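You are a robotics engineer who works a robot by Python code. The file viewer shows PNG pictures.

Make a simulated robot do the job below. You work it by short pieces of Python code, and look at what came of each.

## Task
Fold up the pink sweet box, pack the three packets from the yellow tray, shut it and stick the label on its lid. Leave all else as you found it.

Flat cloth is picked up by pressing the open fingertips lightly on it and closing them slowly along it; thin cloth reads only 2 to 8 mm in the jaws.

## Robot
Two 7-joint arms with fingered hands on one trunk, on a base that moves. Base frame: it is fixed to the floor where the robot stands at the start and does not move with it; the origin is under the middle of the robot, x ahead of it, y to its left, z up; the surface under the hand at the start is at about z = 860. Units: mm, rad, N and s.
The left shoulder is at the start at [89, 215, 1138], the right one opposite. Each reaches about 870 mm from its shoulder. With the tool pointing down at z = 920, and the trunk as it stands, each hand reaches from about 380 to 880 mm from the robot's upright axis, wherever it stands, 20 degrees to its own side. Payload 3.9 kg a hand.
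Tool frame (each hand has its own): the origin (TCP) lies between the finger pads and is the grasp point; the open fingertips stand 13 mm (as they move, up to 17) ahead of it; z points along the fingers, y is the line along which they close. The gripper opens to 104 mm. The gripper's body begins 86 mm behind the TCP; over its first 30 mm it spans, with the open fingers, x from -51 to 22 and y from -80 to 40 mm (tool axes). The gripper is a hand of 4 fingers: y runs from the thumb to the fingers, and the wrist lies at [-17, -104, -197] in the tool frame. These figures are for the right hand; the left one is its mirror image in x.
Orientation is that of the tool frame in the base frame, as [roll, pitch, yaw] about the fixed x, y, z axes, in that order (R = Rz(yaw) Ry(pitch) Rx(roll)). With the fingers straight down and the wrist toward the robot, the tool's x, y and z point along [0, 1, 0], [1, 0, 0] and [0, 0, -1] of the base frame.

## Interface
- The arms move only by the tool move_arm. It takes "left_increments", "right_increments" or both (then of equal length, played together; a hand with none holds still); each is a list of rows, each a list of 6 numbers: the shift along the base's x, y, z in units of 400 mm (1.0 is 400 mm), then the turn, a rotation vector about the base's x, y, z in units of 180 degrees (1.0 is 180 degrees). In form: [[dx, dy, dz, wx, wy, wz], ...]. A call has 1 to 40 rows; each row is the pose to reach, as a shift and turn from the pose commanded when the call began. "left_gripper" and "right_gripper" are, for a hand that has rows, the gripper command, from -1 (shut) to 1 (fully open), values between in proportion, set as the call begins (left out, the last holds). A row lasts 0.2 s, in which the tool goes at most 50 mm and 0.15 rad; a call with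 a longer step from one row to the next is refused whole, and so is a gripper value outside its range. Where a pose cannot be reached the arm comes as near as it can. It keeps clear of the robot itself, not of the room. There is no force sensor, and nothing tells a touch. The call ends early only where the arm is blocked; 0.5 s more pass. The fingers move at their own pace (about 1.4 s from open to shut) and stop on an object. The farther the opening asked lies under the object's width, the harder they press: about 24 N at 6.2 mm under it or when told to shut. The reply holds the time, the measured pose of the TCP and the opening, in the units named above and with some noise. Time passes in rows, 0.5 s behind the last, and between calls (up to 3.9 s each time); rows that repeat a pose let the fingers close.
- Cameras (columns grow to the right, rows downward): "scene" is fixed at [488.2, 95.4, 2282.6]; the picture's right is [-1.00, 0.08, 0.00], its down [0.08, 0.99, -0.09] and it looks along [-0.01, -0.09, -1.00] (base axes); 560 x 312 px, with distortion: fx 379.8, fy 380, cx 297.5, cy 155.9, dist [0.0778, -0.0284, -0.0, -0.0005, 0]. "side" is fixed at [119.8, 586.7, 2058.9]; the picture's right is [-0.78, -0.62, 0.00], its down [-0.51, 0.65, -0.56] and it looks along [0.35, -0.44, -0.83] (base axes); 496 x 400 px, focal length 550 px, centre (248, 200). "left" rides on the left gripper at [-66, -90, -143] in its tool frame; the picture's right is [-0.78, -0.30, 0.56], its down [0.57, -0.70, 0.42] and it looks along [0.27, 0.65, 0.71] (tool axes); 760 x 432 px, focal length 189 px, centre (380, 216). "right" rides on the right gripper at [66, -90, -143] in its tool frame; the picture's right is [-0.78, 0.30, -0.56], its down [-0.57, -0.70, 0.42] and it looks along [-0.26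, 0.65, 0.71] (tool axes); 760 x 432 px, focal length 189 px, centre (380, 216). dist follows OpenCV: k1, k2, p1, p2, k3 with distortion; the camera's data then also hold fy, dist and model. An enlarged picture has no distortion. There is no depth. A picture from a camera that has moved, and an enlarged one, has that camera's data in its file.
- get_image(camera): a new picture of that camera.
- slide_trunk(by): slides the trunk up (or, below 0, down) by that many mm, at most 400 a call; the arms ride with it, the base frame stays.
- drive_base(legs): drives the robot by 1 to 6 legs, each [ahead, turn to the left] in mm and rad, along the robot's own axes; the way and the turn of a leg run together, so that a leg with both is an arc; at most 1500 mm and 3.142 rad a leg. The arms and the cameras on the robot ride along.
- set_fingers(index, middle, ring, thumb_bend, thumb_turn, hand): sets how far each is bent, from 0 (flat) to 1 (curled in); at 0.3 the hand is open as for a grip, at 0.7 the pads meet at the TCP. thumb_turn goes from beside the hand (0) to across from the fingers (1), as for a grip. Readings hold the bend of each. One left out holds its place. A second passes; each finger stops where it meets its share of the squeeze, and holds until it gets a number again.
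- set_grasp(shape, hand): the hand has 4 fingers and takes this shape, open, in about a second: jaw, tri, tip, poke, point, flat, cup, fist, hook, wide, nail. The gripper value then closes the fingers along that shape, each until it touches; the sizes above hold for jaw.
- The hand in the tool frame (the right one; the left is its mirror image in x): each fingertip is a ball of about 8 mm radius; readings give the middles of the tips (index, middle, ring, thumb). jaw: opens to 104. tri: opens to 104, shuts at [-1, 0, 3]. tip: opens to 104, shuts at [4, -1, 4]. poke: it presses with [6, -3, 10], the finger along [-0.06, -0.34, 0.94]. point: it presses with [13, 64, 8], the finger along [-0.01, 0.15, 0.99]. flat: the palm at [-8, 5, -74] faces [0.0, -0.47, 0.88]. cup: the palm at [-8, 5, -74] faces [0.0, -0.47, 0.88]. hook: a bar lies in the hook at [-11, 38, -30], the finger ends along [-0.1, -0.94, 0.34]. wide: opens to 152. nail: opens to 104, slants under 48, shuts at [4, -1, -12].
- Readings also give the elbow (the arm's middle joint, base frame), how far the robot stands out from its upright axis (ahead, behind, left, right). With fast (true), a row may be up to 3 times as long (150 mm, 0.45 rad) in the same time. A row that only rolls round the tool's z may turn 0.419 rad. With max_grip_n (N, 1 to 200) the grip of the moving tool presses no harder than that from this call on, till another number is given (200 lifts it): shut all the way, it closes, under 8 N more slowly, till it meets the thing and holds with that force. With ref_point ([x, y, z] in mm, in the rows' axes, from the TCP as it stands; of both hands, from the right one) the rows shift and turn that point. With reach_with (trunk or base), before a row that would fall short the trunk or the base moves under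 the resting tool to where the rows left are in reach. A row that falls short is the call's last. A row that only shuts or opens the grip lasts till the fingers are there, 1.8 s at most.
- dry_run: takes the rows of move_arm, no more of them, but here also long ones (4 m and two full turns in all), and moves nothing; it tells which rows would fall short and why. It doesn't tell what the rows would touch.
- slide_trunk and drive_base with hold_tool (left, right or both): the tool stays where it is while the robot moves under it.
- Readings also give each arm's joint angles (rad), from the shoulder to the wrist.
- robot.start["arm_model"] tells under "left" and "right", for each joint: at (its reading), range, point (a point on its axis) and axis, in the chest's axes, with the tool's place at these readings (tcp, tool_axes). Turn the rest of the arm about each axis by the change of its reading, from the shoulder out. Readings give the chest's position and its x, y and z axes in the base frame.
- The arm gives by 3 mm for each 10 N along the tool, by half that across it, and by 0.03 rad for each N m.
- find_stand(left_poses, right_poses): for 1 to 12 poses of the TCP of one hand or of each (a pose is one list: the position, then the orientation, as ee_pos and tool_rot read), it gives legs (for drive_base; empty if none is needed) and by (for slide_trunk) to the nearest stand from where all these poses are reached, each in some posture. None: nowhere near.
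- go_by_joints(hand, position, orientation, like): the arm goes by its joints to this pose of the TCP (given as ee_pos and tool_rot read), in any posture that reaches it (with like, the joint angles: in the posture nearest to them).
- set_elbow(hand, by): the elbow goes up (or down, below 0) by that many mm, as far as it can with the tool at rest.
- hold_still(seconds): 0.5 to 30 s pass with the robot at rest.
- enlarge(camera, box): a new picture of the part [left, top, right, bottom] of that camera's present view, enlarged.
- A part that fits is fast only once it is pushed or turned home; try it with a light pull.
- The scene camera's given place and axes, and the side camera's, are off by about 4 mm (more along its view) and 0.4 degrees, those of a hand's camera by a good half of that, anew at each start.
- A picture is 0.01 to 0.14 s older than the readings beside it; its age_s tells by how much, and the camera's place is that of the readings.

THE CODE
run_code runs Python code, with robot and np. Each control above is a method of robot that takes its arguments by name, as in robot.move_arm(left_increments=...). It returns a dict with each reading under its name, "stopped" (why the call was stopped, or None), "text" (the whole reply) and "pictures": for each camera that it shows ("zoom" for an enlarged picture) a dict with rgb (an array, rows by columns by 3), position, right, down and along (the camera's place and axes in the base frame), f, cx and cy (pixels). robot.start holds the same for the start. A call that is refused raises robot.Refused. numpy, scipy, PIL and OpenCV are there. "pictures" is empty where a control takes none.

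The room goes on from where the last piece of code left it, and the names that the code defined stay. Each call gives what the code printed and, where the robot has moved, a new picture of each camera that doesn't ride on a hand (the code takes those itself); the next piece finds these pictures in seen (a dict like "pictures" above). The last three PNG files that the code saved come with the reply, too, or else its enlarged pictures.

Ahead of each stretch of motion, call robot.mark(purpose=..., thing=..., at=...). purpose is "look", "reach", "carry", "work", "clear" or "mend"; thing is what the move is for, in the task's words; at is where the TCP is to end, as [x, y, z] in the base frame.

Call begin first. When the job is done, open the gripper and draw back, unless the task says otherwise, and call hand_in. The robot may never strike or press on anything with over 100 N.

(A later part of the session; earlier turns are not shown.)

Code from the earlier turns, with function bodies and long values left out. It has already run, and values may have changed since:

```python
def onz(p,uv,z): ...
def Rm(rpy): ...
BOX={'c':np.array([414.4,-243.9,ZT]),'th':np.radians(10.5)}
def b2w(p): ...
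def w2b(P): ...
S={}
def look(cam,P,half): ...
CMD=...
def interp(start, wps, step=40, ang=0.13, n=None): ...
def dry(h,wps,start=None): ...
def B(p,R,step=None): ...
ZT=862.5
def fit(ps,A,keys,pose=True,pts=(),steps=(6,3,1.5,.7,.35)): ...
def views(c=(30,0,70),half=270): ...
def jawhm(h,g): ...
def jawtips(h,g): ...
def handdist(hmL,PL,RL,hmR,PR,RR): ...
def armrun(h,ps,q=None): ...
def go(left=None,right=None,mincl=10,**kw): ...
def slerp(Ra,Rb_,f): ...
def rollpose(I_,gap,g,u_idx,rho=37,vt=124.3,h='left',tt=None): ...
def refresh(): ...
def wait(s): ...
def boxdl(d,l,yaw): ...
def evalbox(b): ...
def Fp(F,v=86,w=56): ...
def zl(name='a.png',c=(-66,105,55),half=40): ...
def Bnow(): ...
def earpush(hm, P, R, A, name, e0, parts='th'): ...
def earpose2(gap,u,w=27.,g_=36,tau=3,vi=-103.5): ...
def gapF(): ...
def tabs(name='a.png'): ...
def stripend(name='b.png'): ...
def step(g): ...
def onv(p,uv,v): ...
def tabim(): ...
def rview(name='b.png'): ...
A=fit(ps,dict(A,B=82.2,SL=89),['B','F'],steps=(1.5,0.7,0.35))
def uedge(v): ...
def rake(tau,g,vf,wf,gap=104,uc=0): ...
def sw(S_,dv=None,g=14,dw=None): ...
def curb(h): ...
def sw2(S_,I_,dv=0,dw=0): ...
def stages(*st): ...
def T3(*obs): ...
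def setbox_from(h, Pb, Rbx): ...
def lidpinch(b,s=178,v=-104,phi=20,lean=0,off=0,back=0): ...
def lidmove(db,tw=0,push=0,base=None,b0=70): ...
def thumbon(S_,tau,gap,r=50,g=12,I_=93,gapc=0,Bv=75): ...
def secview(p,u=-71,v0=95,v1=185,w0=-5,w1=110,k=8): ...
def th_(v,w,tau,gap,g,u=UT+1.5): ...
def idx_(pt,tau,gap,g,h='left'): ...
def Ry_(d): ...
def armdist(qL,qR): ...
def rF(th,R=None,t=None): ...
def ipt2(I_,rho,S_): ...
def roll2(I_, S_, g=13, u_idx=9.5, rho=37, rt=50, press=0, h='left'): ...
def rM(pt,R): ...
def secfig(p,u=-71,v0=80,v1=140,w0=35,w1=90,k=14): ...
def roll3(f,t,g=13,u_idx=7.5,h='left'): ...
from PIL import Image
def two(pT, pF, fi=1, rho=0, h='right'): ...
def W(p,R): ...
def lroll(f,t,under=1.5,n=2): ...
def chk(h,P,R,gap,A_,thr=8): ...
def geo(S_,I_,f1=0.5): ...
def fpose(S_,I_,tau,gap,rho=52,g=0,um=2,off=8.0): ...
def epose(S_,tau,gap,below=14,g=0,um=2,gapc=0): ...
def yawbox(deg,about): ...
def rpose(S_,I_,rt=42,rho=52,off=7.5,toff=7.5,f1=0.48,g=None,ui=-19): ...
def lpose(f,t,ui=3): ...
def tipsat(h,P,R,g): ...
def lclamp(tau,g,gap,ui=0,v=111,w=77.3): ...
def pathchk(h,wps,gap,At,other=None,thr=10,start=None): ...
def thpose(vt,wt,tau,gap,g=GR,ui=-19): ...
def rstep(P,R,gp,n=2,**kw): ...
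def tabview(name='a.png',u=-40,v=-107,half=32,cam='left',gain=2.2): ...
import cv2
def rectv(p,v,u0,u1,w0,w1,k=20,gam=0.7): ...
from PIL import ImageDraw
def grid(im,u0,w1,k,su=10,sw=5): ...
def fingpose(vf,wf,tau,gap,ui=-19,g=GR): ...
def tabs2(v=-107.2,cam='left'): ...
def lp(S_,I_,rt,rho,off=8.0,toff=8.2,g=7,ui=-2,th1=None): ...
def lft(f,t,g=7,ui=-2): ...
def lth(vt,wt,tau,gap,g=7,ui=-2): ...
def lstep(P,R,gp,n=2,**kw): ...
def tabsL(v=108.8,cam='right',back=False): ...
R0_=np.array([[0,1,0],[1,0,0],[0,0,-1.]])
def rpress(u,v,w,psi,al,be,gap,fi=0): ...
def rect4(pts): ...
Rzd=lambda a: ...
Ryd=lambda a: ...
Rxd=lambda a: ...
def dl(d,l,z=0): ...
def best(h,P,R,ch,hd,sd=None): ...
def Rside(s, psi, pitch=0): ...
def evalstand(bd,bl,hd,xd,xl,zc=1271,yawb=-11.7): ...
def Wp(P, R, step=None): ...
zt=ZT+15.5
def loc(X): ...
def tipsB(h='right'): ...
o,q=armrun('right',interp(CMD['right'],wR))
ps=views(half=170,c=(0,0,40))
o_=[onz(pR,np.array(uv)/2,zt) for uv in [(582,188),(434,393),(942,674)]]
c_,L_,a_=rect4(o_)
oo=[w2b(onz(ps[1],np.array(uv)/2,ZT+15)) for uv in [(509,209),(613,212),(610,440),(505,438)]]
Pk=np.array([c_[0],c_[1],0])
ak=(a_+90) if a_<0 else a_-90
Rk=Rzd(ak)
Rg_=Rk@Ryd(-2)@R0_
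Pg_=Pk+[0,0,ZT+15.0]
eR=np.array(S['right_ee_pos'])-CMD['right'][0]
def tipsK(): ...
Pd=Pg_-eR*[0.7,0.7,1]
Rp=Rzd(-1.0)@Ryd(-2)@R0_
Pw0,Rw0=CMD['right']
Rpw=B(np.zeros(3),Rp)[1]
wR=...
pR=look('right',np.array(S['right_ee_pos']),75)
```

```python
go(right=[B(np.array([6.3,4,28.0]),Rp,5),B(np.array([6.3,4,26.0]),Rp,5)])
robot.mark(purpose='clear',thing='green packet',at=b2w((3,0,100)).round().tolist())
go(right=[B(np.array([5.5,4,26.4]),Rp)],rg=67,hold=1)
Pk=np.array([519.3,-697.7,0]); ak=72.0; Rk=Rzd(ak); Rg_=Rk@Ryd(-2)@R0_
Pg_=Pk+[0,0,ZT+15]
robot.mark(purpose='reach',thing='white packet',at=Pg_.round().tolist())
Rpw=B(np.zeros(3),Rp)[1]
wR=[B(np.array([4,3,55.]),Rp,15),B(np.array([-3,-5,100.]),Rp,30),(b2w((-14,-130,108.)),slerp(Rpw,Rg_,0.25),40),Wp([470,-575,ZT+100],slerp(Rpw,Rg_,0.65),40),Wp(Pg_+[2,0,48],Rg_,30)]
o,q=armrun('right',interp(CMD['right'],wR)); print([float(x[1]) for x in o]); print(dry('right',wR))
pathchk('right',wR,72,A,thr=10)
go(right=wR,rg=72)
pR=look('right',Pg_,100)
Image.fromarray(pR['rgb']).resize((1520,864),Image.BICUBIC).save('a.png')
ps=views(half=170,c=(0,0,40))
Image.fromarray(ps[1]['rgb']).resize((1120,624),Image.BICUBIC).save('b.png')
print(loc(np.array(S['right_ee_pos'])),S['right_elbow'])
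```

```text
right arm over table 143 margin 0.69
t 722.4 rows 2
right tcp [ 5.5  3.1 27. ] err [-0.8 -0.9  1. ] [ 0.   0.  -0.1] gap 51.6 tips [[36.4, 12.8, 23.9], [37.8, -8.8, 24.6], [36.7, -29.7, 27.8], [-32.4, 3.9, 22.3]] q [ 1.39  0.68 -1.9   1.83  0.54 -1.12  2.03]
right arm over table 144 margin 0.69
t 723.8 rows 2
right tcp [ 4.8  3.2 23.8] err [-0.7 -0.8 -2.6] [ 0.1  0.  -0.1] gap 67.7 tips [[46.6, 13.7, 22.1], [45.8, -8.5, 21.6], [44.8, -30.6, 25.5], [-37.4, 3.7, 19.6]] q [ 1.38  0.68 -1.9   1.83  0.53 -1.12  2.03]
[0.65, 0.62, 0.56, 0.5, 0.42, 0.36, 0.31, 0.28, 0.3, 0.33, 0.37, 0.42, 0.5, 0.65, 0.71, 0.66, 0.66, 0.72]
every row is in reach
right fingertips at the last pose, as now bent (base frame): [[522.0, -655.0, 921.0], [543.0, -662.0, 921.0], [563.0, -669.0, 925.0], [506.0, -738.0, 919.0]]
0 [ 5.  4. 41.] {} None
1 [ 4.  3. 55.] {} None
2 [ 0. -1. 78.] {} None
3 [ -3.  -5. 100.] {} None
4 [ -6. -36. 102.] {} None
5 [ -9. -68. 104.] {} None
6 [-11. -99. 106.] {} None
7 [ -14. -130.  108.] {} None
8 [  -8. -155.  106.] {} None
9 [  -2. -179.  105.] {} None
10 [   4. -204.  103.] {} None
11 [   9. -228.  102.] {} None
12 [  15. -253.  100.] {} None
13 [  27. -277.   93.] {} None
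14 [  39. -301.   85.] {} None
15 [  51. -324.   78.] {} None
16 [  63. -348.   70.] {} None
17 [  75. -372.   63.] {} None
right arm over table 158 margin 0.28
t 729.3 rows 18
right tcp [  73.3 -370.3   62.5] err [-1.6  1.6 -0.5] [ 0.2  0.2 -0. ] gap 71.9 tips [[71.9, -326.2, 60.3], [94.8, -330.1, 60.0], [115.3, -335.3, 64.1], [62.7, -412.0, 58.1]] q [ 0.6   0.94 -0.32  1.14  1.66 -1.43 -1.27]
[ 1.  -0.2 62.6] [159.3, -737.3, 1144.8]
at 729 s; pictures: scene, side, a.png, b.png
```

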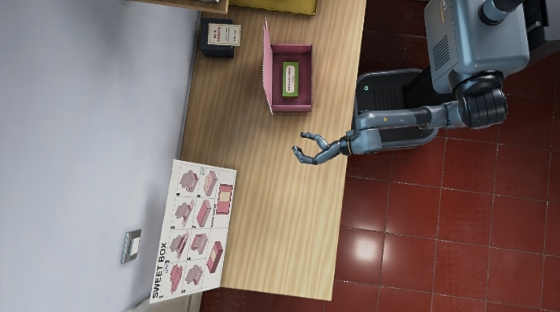

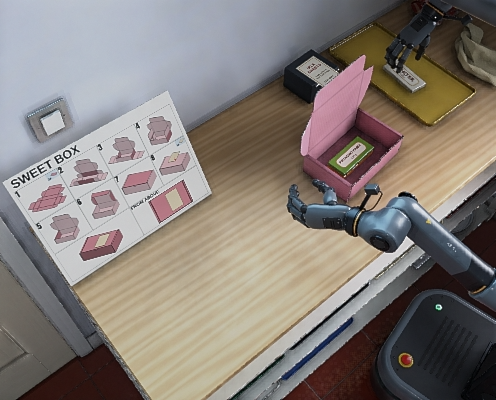

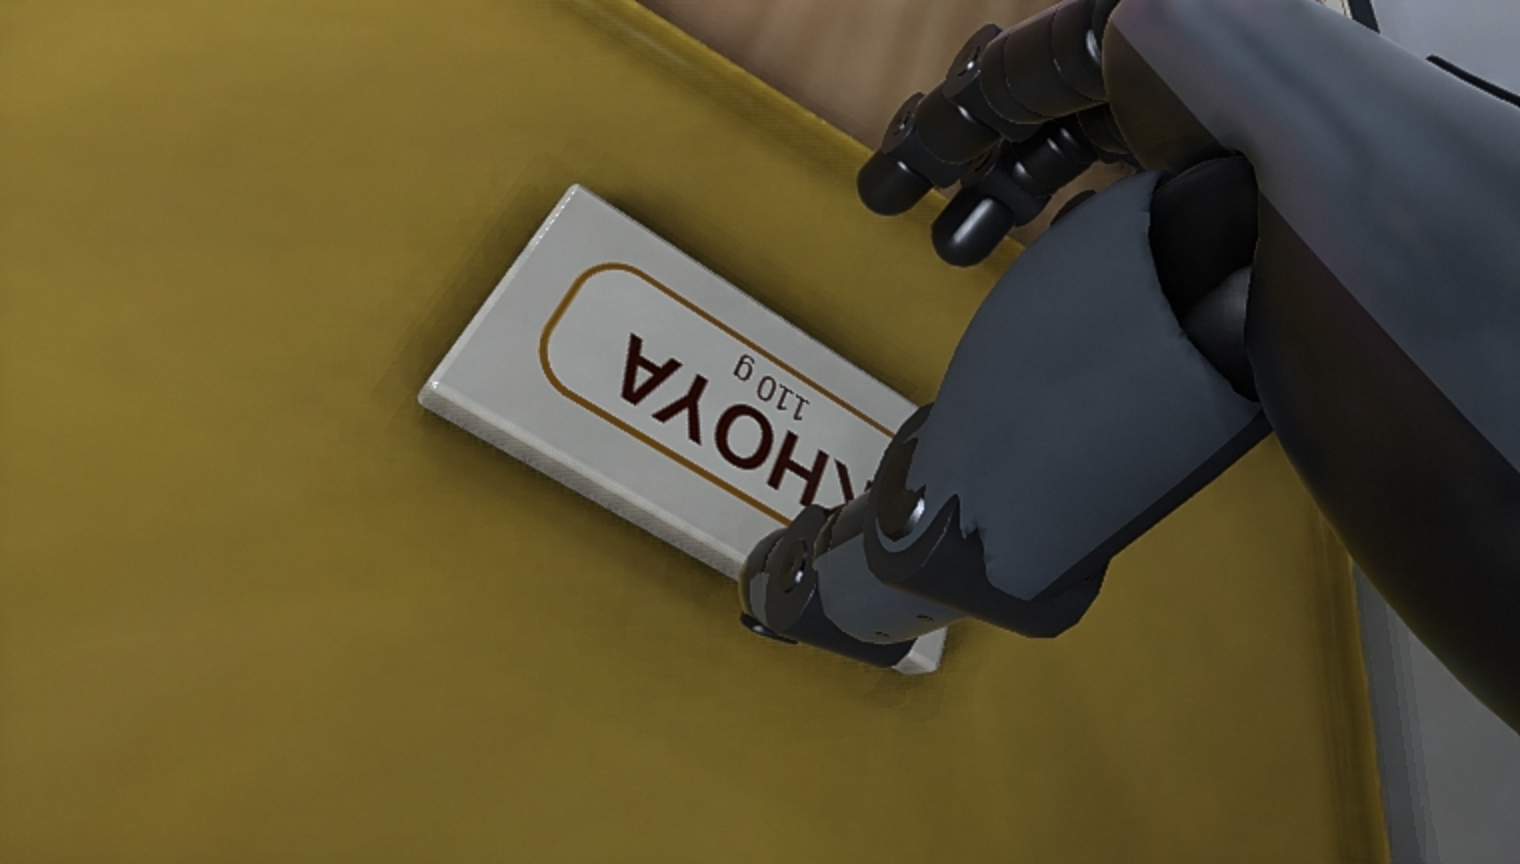

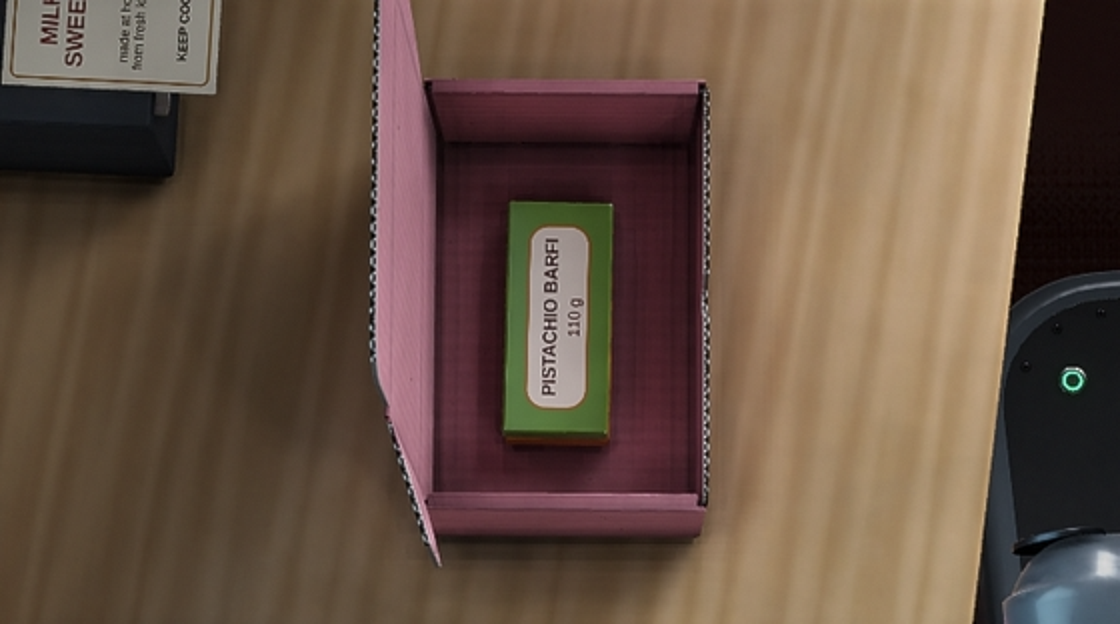

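```python
o_=[onz(pR,np.array(uv)/2,zt) for uv in [(575,181),(424,387),(939,665)]]; o_.append(o_[0]+o_[2]-o_[1]); c_,L_,a_=rect4(o_); print(c_,L_,a_)
Pk=np.array([c_[0],c_[1],0]); ak=a_+90 if a_<0 else a_-90; Rk=Rzd(ak); print(ak)
assert abs(ak-72)<4 and np.linalg.norm(Pk[:2]-[519.3,-697.7])<6
Rg_=Rk@Ryd(-2)@R0_; Pg_=Pk+[0,0,ZT+15.2]+Rk@[2,0,0]
eR=np.array(S['right_ee_pos'])-CMD['right'][0]; print(eR)
Pd=Pg_-eR*[0.7,0.7,1]+[0,0,0.5]
go(right=[Wp(Pd+[0,0,14],Rg_,14),Wp(Pd,Rg_,5)])
print(tipsK())
go(right=[Wp(Pd,Rg_)],rg=0,max_grip_n=10,hold=2)
print(tipsK())
robot.mark(purpose='carry',thing='white packet',at=b2w((3,0,39)).round().tolist())
go(right=[Wp(Pd+[0,0,10],Rg_,6),Wp(Pd+[-10,15,55],Rg_,20)])
print(tipsK())
pR=look('right',np.array(S['right_ee_pos']),75)
Image.fromarray(pR['rgb']).resize((1520,864),Image.BICUBIC).save('a.png')
```

```text
[ 517.2 -695.1  878. ] [ 57.7 128.5  57.7 128.5] -17.0
73.0
[-1.5  0.9 -0.4]
right arm over table 112 margin 0.6
t 730.8 rows 6
right tcp [  70.4 -367.    15.9] err [-1.7  1.2 -0.2] [ 0.3  0.2 -0.1] gap 71.9 tips [[68.3, -322.9, 13.7], [91.2, -326.5, 13.4], [111.9, -331.3, 17.5], [60.6, -411.2, 10.9]] q [ 0.6   0.87 -0.35  1.04  1.62 -1.39 -1.37]
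(array([ 2. ,  0.6, 14.7]), [[44.5, 12.6, 12.5], [46.2, -10.5, 12.3], [46.1, -31.7, 16.4], [-43.2, 0.3, 9.7]])
right arm over table 112 margin 0.63
t 732.7 rows 3
right tcp [  68.9 -367.3   15.8] err [-3.3  0.8 -0.3] [-0.1  0.2 -0.1] gap 52.0 tips [[66.6, -334.8, 13.5], [86.3, -338.9, 12.4], [106.6, -344.4, 16.6], [60.1, -405.0, 11.6]] q [ 0.59  0.87 -0.35  1.04  1.62 -1.38 -1.36]
(array([ 1.1,  2.2, 15.1]), [[32.3, 11.7, 12.8], [32.7, -8.4, 11.8], [32.0, -29.4, 15.9], [-37.6, 2.3, 10.9]])
right arm over table 117 margin 0.62
t 734.2 rows 5
right tcp [  57.1 -353.1   70.8] err [-4.   0.8 -0.3] [ 0.1  0.1 -0.2] gap 51.7 tips [[54.4, -319.8, 67.7], [74.5, -325.3, 68.3], [94.9, -330.2, 71.8], [48.4, -390.4, 66.7]] q [ 0.51  0.96 -0.28  1.3   1.65 -1.41 -1.19]
(array([12.9, 17.2, 69.9]), [[44.7, 27.3, 66.7], [43.9, 6.5, 67.4], [43.7, -14.5, 70.8], [-25.4, 17.4, 65.7]])
at 734 s; pictures: scene, side, a.png
```

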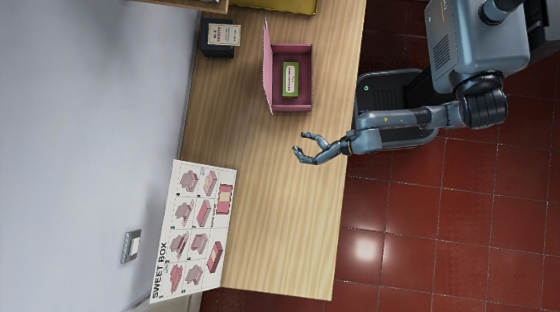

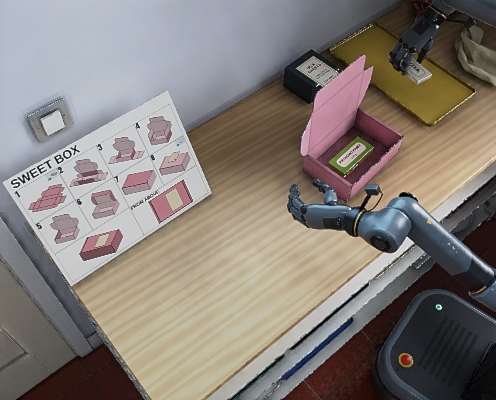

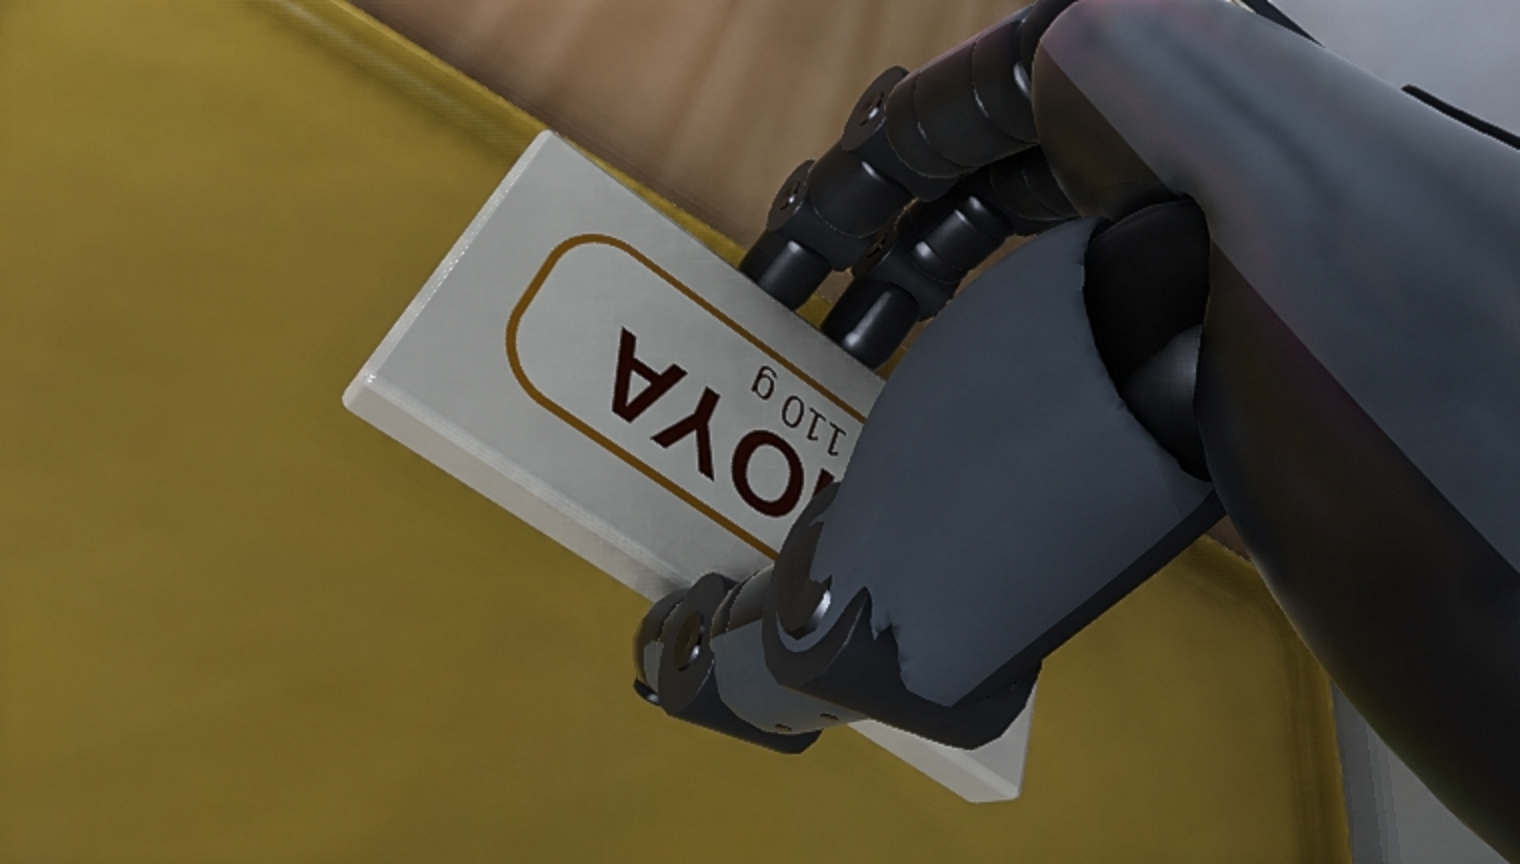

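```python
Pw0,Rw0=CMD['right']; Rpw=B(np.zeros(3),Rp)[1]
wR=[Wp([455,-585,ZT+103],slerp(Rpw,Rw0,0.6),40),(b2w((-16,-135,108.)),slerp(Rpw,Rw0,0.18),40),B(np.array([-3,-20,106.]),Rp,32),B(np.array([6,3.5,85.]),Rp,20),B(np.array([6.5,4,48.]),Rp,16),B(np.array([6.5,4,39.0]),Rp,4.5)]
go(right=wR)
print(tipsB())
pR=look('right',np.array(S['right_ee_pos']),75)
Image.fromarray(pR['rgb']).resize((1520,864),Image.BICUBIC).save('a.png')
```

```text
right arm over table 147 margin 0.31
t 738.8 rows 21
right tcp [ 5.5  3.8 41.1] err [-1.  -0.2  2.1] [-0.2 -0.   0.1] gap 51.3 tips [[37.4, 13.4, 37.9], [36.4, -7.4, 38.6], [35.2, -28.7, 41.9], [-32.8, 4.4, 36.9]] q [ 0.5   0.35 -0.92  1.74 -0.01 -1.45  1.17]
[[ 36.8  13.6  37.1]
 [ 35.7  -7.2  37.8]
 [ 34.5 -28.5  41.1]
 [-33.5   4.6  36.1]]
at 739 s; pictures: scene, side, a.png
```

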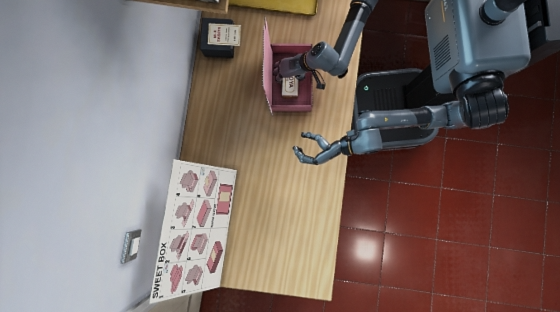

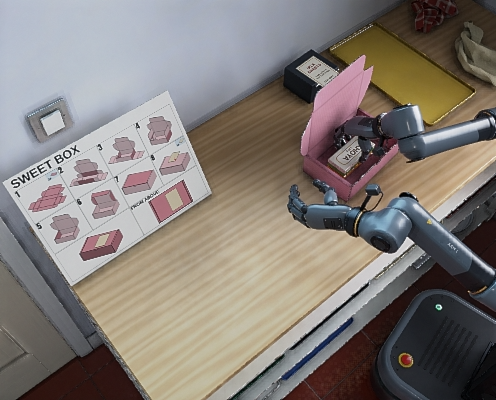

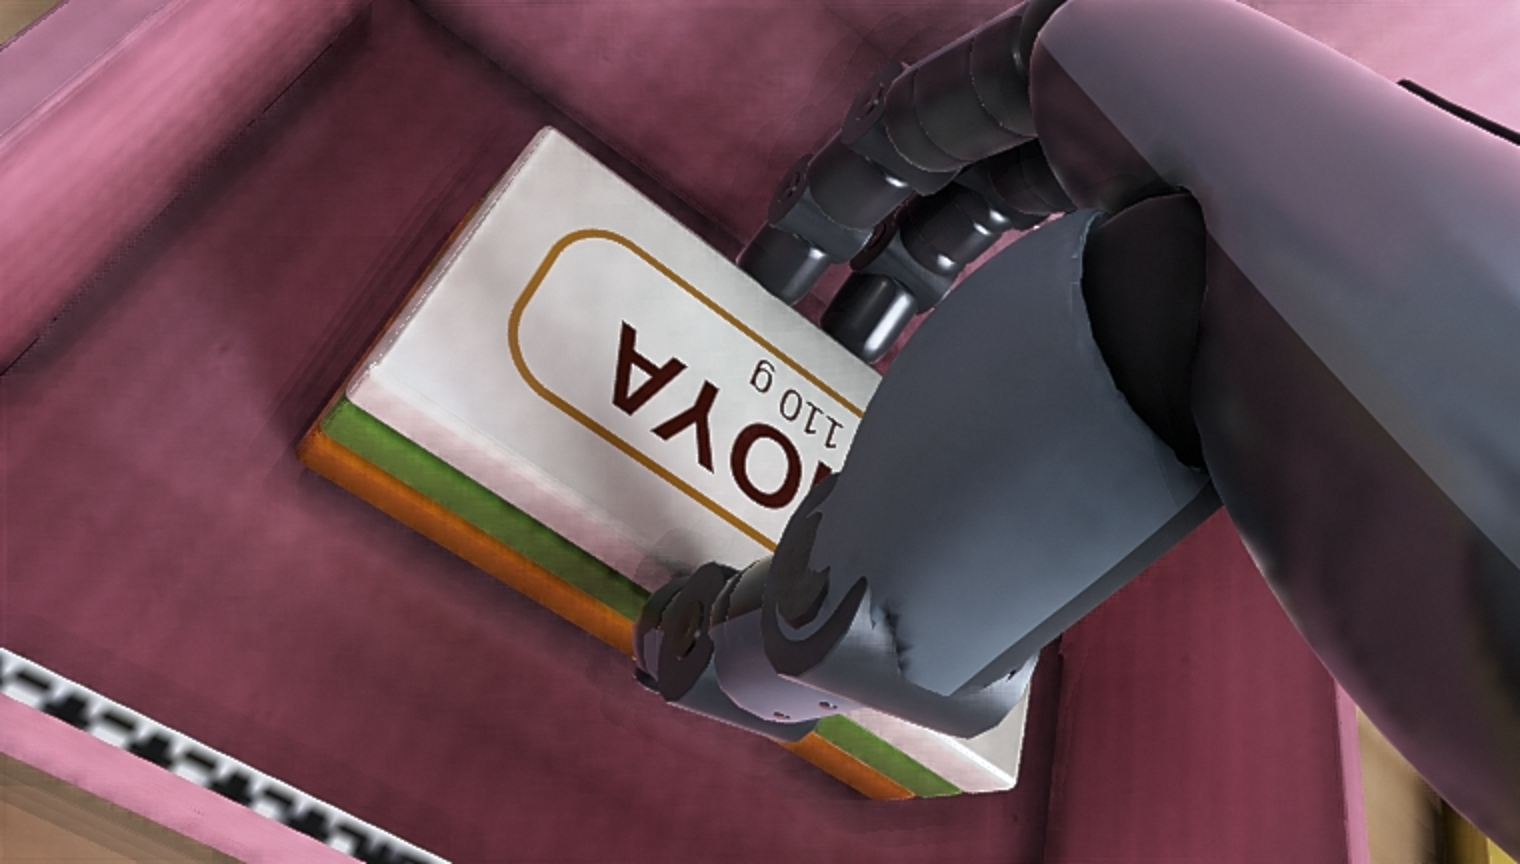

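```python
robot.mark(purpose='clear',thing='white packet',at=b2w((-20,-30,125)).round().tolist())
go(right=[B(np.array([5.5,4,40.0]),Rp)],rg=67,hold=1,max_grip_n=200)
go(right=[B(np.array([3,3,68.]),Rp,15),B(np.array([-12,-25,112.]),Rp,30)])
def rectu(p,u0,lean,v0,v1,w0,w1,k=4):
    vs=v1-np.arange(0,(v1-v0)*k)/k; ws=w1-np.arange(0,(w1-w0)*k)/k
    V,Wg=np.meshgrid(vs,ws); U=u0+np.tan(np.radians(lean))*(Wg-68)
    c,s=np.cos(BOX['th']),np.sin(BOX['th'])
    X=np.stack([BOX['c'][0]+c*U-s*V,BOX['c'][1]+s*U+c*V,BOX['c'][2]+Wg],-1)-np.array(p['position'])
    z=X@np.array(p['along']); x=X@np.array(p['right'])/z*p['f']+p['cx']; y=X@np.array(p['down'])/z*p['f']+p['cy']
    im=cv2.remap(p['rgb'],x.astype('float32')-0.5,y.astype('float32')-0.5,cv2.INTER_CUBIC)
    I=Image.fromarray(im); d=ImageDraw.Draw(I)
    for w in range(0,300,20):
        y=(w1-w)*k; d.line([(0,y),(I.width,y)],fill=(0,255,255)); d.text((2,y+1),str(w),fill=(255,255,0))
    for v in range(-180,181,20):
        x=(v1-v)*k; d.line([(x,0),(x,I.height)],fill=(0,255,255)); d.text((x+2,2),str(v),fill=(255,255,0))
    return I
ps=views()
r=fit(ps,A,['F','B','lid','wL','wR','tuck'],pose=True); A.update(r)
rectu(ps[2],73.5,2,-185,185,40,290).save('a.png')
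rectu(ps[0],73.5,2,-185,185,40,290).save('b.png')
Image.fromarray(ps[2]['rgb']).resize((1520,864),Image.BICUBIC).save('c.png')
```

```text
right arm over table 125 margin 0.56
t 739.8 rows 2
right tcp [ 3.7  3.8 37.2] err [-1.8 -0.2 -2.8] [-0.2  0.1  0.1] gap 66.5 tips [[43.9, 13.4, 34.4], [43.5, -7.8, 35.0], [43.5, -29.4, 38.8], [-39.9, 4.2, 32.4]] q [ 0.5   0.35 -0.92  1.74 -0.01 -1.45  1.18]
right arm over table 130 margin 0.37
t 741.3 rows 4
right tcp [-14.3 -25.4 109.6] err [-2.3 -0.4 -2.4] [-0.2  0.1  0.1] gap 67.2 tips [[27.1, -15.1, 106.8], [26.3, -37.2, 107.3], [26.5, -58.9, 110.6], [-56.8, -24.6, 105.7]] q [ 0.49  0.42 -0.83  1.98  0.05 -1.64  1.1 ]
{'B': 89.0, 'lid': -1.0, 'wL': 16.8, 'wR': -8.4, 'tuck': -0.3, 'SL': 90, 'SR': 90, 'F': 90.0, 'eFL': 88, 'eFR': 88, 'eBR': 88, 'eBL': 88, 'IL': 180, 'roll': 0, 'pitch': 0.0, 'IR': 180, 'rollL': 0} shift [-0.7 -0.1  0. ] dth -1.02 edge u -245.2
at 741 s; pictures: scene, side, a.png, b.png, c.png
```

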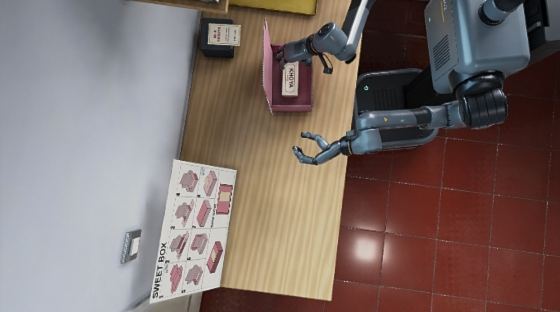

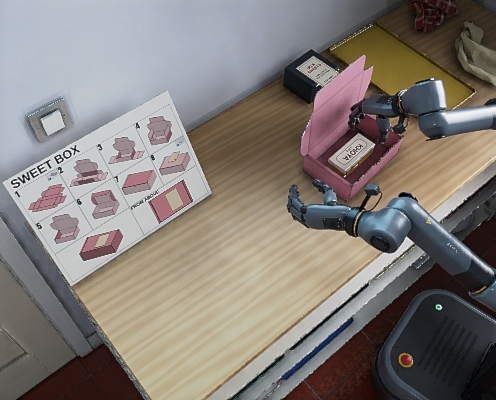

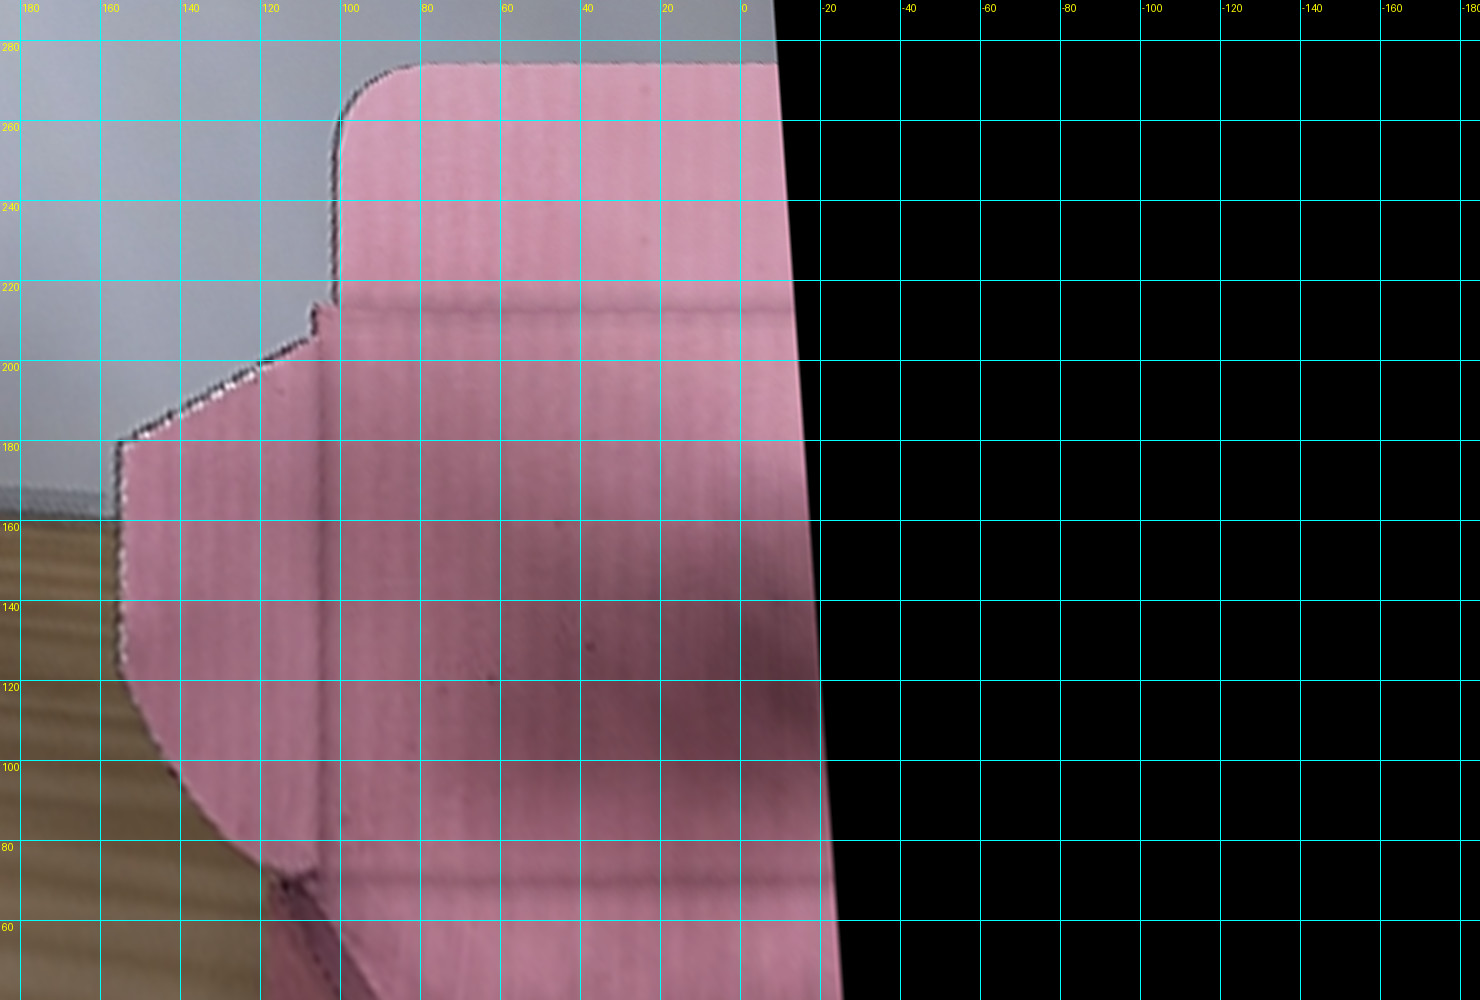

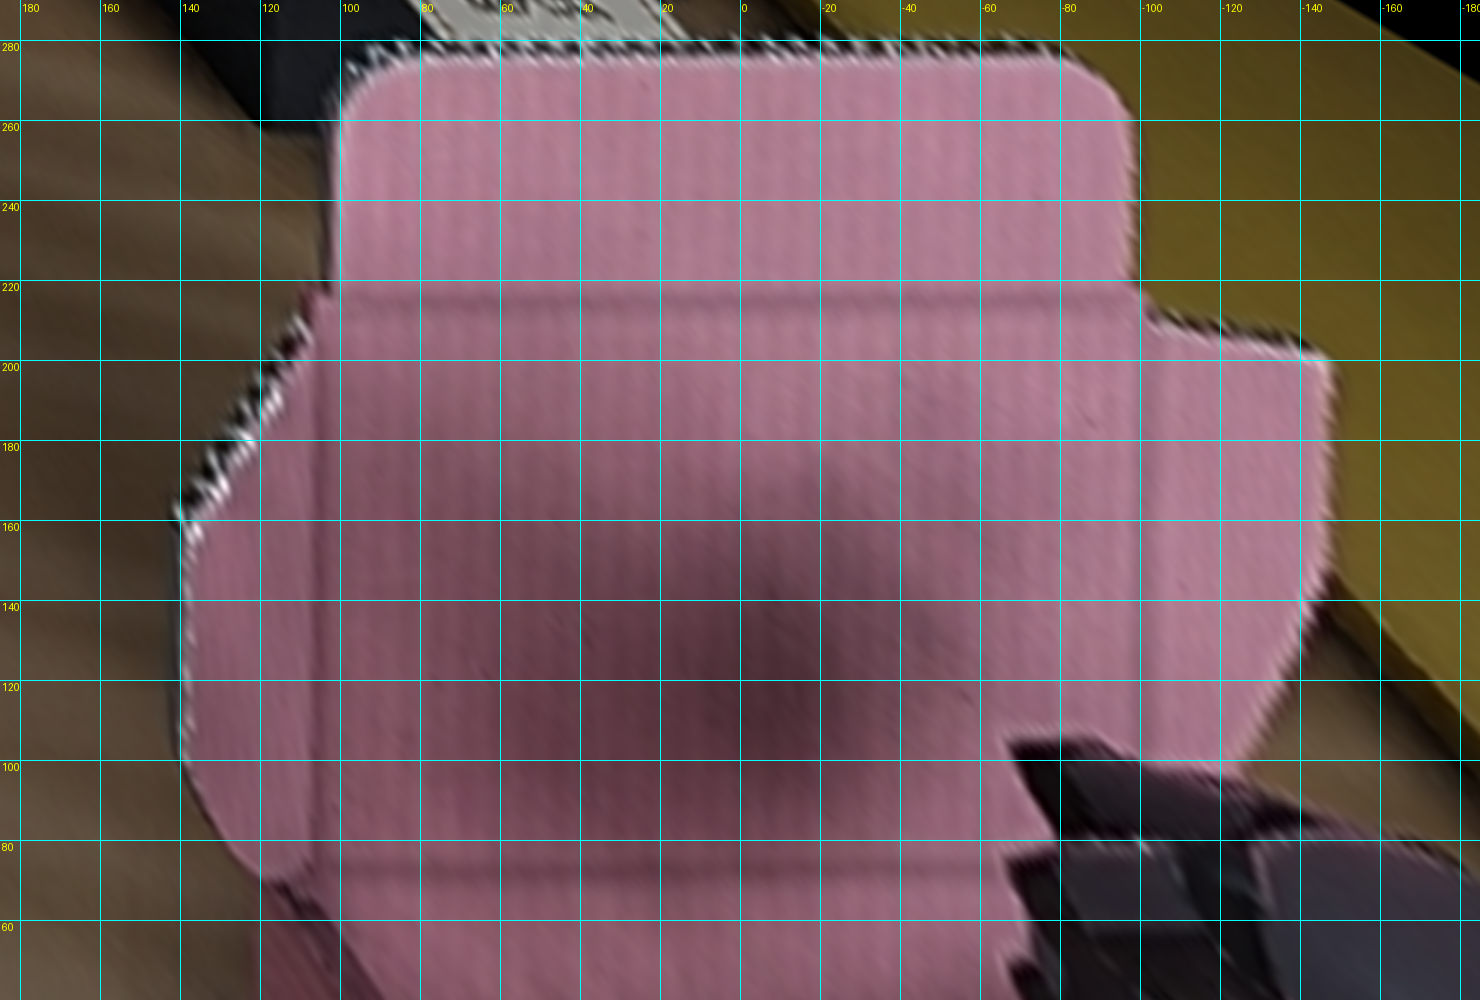

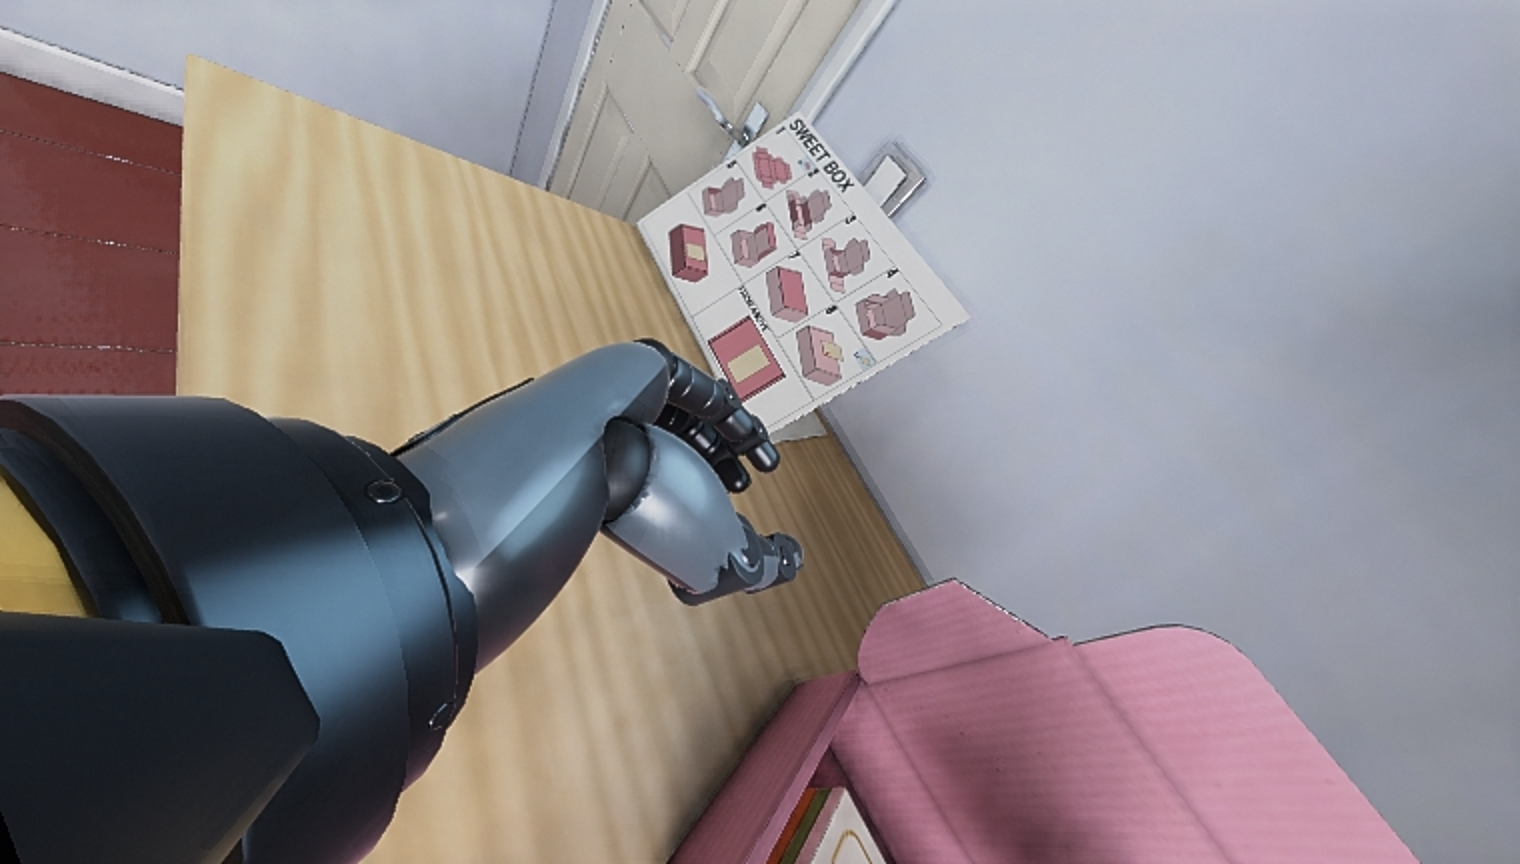

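```python
nm,X,rad=jawhm('right',22)
for k in ('middle3','middle2','th3'):
    print(k,[np.round(X[i],1).tolist() for i in range(len(nm)) if nm[i]==k][::2],[rad[i] for i in range(len(nm)) if nm[i]==k][:1])
Hh=np.array([74.7,0,70.]); VC=1.5; HW=103.5
def lidR(beta): return Ryd(-beta)      # beta: forward tilt from upright
def wingframe(s,phi,beta):
    f=np.radians(phi); Rl=lidR(beta)
    C=Hh+[0,VC+s*HW,0]; er=Rl@np.array([-np.sin(f),s*np.cos(f),0]); n=Rl@np.array([np.cos(f),s*np.sin(f),0]); es=Rl@np.array([0,0,1.])
    return C,er,n,es
def wingpose(s,phi,psi,beta,pitch=10,gap=22,sm=88,back=13,clear=0):
    h='left' if s>0 else 'right'
    R=Rside(s,psi,pitch); t=jawtips(h,gap)[1]
    nm,X,rad=jawhm(h,gap); m=[i for i in range(len(nm)) if nm[i]=='middle3']
    d=X[m[-1]]-X[m[0]]; d/=np.linalg.norm(d); d*=np.sign(d[2]); pn=np.array([0,-d[2],d[1]])
    C,er,n,es=wingframe(s,phi,beta)
    E=C+59*er+sm*es
    # pad point on the edge
    Pe=E+n*1.0-R@(t-d*back+pn*(7.3+clear))
    tip=Pe+R@t; dist=(tip-C)@n
    if dist<8.6+clear:   # tip lies on the face
        r=59-back*0.95
        return C+r*er+sm*es+n*(8.6+clear)-R@t,R
    return Pe,R
seqW=[((-8,17),(27,50),-2),((5,17),(45,54),-2),((22,24),(60,60),-2),((42,42),(62,62),-2),((62,62),(62,62),-1),((82,82),(61,61),0),((98,98),(60,60),2),((98,98),(60,60),22),((98,98),(60,60),43)]
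for (pr,pl_),(sr,sl),be in seqW:
    PL,RL=wingpose(1,pl_,sl,be); PR,RR=wingpose(-1,pr,sr,be)
    At=dict(A); At.update({'wL':pl_,'wR':pr,'B':89,'lid':be+1})
    print(pr,be,PL.round(0),PR.round(0),chk('left',PL-[0,0.5,0],RL,22,At,5),chk('right',PR-[0,2.5,0],RR,22,At,5),handdist(jawhm('left',22),PL,RL,jawhm('right',22),PR,RR))
```

```text
middle3 [[-10.9, 28.6, -12.0], [-10.9, 25.3, -6.6], [-10.9, 22.1, -1.1], [-10.9, 18.8, 4.3]] [np.float64(7.6)]
middle2 [[-10.9, 35.9, -39.0], [-10.9, 33.5, -30.0], [-10.9, 31.0, -21.0], [-10.9, 28.6, -12.0]] [np.float64(9.5)]
th3 [[1.3, -28.2, -18.6], [0.8, -25.4, -11.4], [0.4, -22.6, -4.3], [0.0, -19.8, 2.8]] [np.float64(8.3)]
-8 -2 [ 59. 140. 170.] [  77. -142.  170.] {'index2-wL': 1.8, 'index3-wL': 2.5, 'middle2-wL': -0.1, 'middle3-wL': -0.2, 'ring2-wL': 1.3, 'ring3-wL': -4.3} {'index2-wR': 2.3, 'index3-wR': 2.6, 'middle2-wR': -0.2, 'middle3-wR': -0.2, 'ring2-wR': 0.2, 'ring3-wR': -4.1} (237, 'th3', 'th3')
5 -2 [ 61. 140. 170.] [  70. -140.  170.] {'index2-wL': 1.6, 'index3-wL': 2.5, 'middle2-wL': -0.2, 'middle3-wL': -0.2, 'ring2-wL': 1.5, 'ring3-wL': -3.7} {'index2-wR': 1.8, 'index3-wR': 2.6, 'middle2-wR': -0.2, 'middle3-wR': -0.2, 'ring2-wR': 1.0, 'ring3-wR': -3.7} (229, 'th3', 'th3')
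22 -2 [ 56. 137. 170.] [  58. -135.  169.] {'index2-wL': 1.4, 'index3-wL': 2.4, 'middle2-wL': -0.1, 'middle3-wL': -0.2, 'ring2-wL': 1.8, 'ring3-wL': -3.7} {'index2-wR': 1.4, 'index3-wR': 2.4, 'middle2-wR': -0.2, 'middle3-wR': -0.2, 'ring2-wR': 1.8, 'ring3-wR': -3.5} (197, 'wrist', 'wrist')
42 -2 [ 42. 131. 172.] [  42. -128.  172.] {'index2-wL': 4.8, 'index3-wL': 2.3, 'middle2-wL': 3.5, 'middle3-wL': 0.2, 'ring3-wL': -3.0} {'index2-wR': 4.8, 'index3-wR': 2.3, 'middle2-wR': 3.5, 'middle3-wR': 0.2, 'ring3-wR': -3.0} (168, 'wrist', 'wrist')
62 -1 [ 29. 120. 172.] [  29. -117.  172.] {'index3-wL': 1.7, 'middle3-wL': 0.2, 'ring3-wL': -1.1} {'index3-wR': 1.7, 'middle3-wR': 0.2, 'ring3-wR': -1.1} (146, 'wrist', 'wrist')
82 0 [ 19. 106. 171.] [  19. -103.  171.] {'index3-wL': 0.8, 'middle3-wL': 0.2, 'ring3-wL': 1.2} {'index3-wR': 0.8, 'middle3-wR': 0.2, 'ring3-wR': 1.2} (125, 'wrist', 'wrist')
98 2 [ 13.  93. 169.] [ 13. -90. 169.] {'index3-wL': -0.2, 'middle3-wL': 0.2, 'ring3-wL': 3.2} {'index3-wR': -0.2, 'middle3-wR': 0.2, 'ring3-wR': 3.2} (108, 'wrist', 'wrist')
98 22 [-13.  93. 147.] [-13. -90. 147.] {'index3-wL': -1.2, 'middle3-wL': 0.1, 'ring3-wL': 3.9} {'index3-wR': -1.2, 'middle3-wR': 0.1, 'ring3-wR': 3.9} (108, 'wrist', 'wrist')
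98 43 [-31.  93. 115.] [-31. -90. 115.] {'index3-wL': -1.9, 'middle3-wL': 0.1, 'ring3-SL': 4.5, 'ring3-stL': 4.3, 'ring3-IL': 4.3} {'index3-wR': -1.9, 'middle3-wR': 0.1, 'ring3-SR': 4.5, 'ring3-stR': 4.3, 'ring3-IR': 4.3} (108, 'wrist', 'wrist')
at 741 s; pictures: none, as the robot has not moved
```

```python
def wpin(s,phi,delta,beta,sig=25,r=42,sm=98,out=0):
    # delta = wing angle minus hand angle ; sig = spin of the hand about the wing normal (pointing down)
    C,er,n,es=wingframe(s,phi,beta)
    z0=-er*np.cos(np.radians(sig))-es*np.sin(np.radians(sig)); d=np.radians(delta)
    z=z0*np.cos(d)-n*np.sin(d); y=n*np.cos(d)+z0*np.sin(d)
    R=np.c_[np.cross(y,z),y,z]
    return C+r*er+sm*es-z0*out-R@np.array([0,-0.3,3.5]),R
P_,R_=wpin(1,95,29,0,0); print(R_.round(2),Rside(1,66,0).round(2))
def wseq(sig,sig_end):
    rows=[]
    for pr,pl_,dr,dl_,be,sg in [(-8,17,-26,-22,-2,sig),(10,22,-28,-25,-2,sig),(30,31,-27,-27,-2,sig),(50,50,-12,-12,-2,sig),(72,72,8,8,-1,sig),(95,95,29,29,2,sig),(95,95,29,29,22,(sig+sig_end)/2),(95,95,29,29,42,sig_end)]:
        rows.append((wpin(1,pl_,dl_,be,sg),wpin(-1,pr,dr,be,sg),pl_,pr,be))
    return rows
PRc_,RRc_=curb('right')
for sig,se in ((10,45),(20,45),(30,48)):
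    rows=wseq(sig,se)
    aL=wpin(1,17,-22,-2,sig,out=50); aR=wpin(-1,-8,-26,-2,sig,out=50)
    oL,qL=armrun('left',interp(CMD['left'],[B(*aL)]+[B(*x[0]) for x in rows]))
    wa=[B(np.array([-10,-130,150.]),slerp(RRc_,aR[1],0.4)),B(aR[0]+[-35,-15,0],slerp(RRc_,aR[1],0.9)),B(*aR)]
    oR,qR=armrun('right',interp(CMD['right'],wa+[B(*x[1]) for x in rows]))
    print(sig,'L',[float(x[1]) for x in oL][::2],min(x[0] for x in oL),qL.round(2)); print('  R',[float(x[1]) for x in oR][::2],min(x[0] for x in oR),qR.round(2),'armdist',armdist(qL,qR))
rows=wseq(20,45)
for (PL,RL),(PR,RR),pl_,pr,be in rows:
    At=dict(A); At.update({'wL':pl_,'wR':pr,'B':89,'lid':be+1})
    print(pr,be,PL.round(0),PR.round(0),chk('left',PL-[0,0.5,0],RL,2,At,4),handdist(jawhm('left',2),PL,RL,jawhm('right',2),PR,RR))
```

```text
[[ 0.    0.41  0.91]
 [ 0.    0.91 -0.41]
 [-1.    0.   -0.  ]] [[ 0.    0.41  0.91]
 [ 0.    0.91 -0.41]
 [-1.    0.    0.  ]]
10 L [0.32, 0.47, 0.58, 0.5, 0.27, 0.2, 0.25, 0.0] 51 [-0.28  0.36 -0.63  1.79 -1.22 -0.75  3.  ]
  R [0.44, 0.3, 0.22, 0.28, 0.36, 0.47, 0.61, 0.58, 0.51, 0.24, 0.14, 0.29, 0.0] 3 [-0.62 -0.19 -0.3   1.78 -1.75 -0.42  3.  ] armdist 169
20 L [0.31, 0.43, 0.54, 0.56, 0.36, 0.33, 0.35, 0.33, 0.0] 41 [-0.3   0.35 -0.61  1.79 -1.23 -0.74  3.  ]
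  R [0.42, 0.27, 0.24, 0.32, 0.43, 0.55, 0.51, 0.41, 0.25, 0.34, 0.35, 0.33, 0.15, 0.0] 29 [-0.71 -0.37 -0.25  1.78 -1.86 -0.24  3.  ] armdist 158
30 L [0.3, 0.37, 0.46, 0.55, 0.55, 0.41, 0.43, 0.42, 0.39, 0.37, 0.0] 33 [-0.38  0.04 -0.48  1.78 -1.44 -0.46  3.  ]
  R [0.43, 0.27, 0.24, 0.3, 0.39, 0.52, 0.49, 0.47, 0.35, 0.39, 0.4, 0.38, 0.38, 0.11] 29 [-0.23  0.36 -0.72  1.88 -1.18 -1.01  3.  ] armdist 106
-8 -2 [ 64. 148. 170.] [  83. -147.  169.] {'index2-wL': 0.5, 'index3-wL': 0.4, 'middle2-wL': 2.0, 'middle3-wL': 0.4, 'ring3-wL': -1.1, 'th3-wL': 0.1} (265, 'th3', 'th3')
10 -2 [ 60. 146. 170.] [  69. -146.  169.] {'index2-wL': -0.6, 'index3-wL': 0.2, 'middle2-wL': 1.4, 'middle3-wL': 0.2, 'ring3-wL': -1.5, 'th3-wL': -0.1} (259, 'th3', 'th3')
30 -2 [ 54. 143. 170.] [  54. -140.  170.] {'index2-wL': -1.4, 'index3-wL': 0.1, 'middle2-wL': 1.1, 'middle3-wL': -0.2, 'ring3-wL': -1.7, 'th3-wL': -0.2} (195, 'cam', 'cam')
50 -2 [ 43. 134. 170.] [  43. -131.  170.] {'index3-wL': 0.8, 'middle3-wL': 0.8, 'ring3-wL': -0.0, 'th3-wL': 0.5} (157, 'cam', 'cam')
72 -1 [ 34. 120. 170.] [  34. -117.  170.] {'index3-wL': 0.7, 'middle3-wL': 0.7, 'ring3-wL': 1.3, 'th2-wL': 1.9, 'th3-wL': 0.4} (126, 'wrist', 'wrist')
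95 2 [ 27. 103. 167.] [  27. -100.  167.] {'index3-wL': -0.5, 'middle3-wL': -0.5, 'ring3-wL': 1.4, 'th2-wL': -2.7, 'th3-wL': -4.7} (83, 'wrist', 'wrist')
95 22 [ -4. 103. 146.] [  -4. -100.  146.] {'index3-wL': -0.6, 'middle3-wL': -0.6, 'ring3-wL': 1.4, 'th2-wL': -5.9, 'th3-wL': -5.4} (86, 'wrist', 'wrist')
95 42 [-25. 103. 115.] [ -25. -100.  115.] {'index3-wL': -0.6, 'middle3-wL': -0.6, 'ring3-wL': 1.6, 'th2-wL': -8.7, 'th3-wL': -6.5} (91, 'wrist', 'wrist')
at 741 s; pictures: none, as the robot has not moved
```

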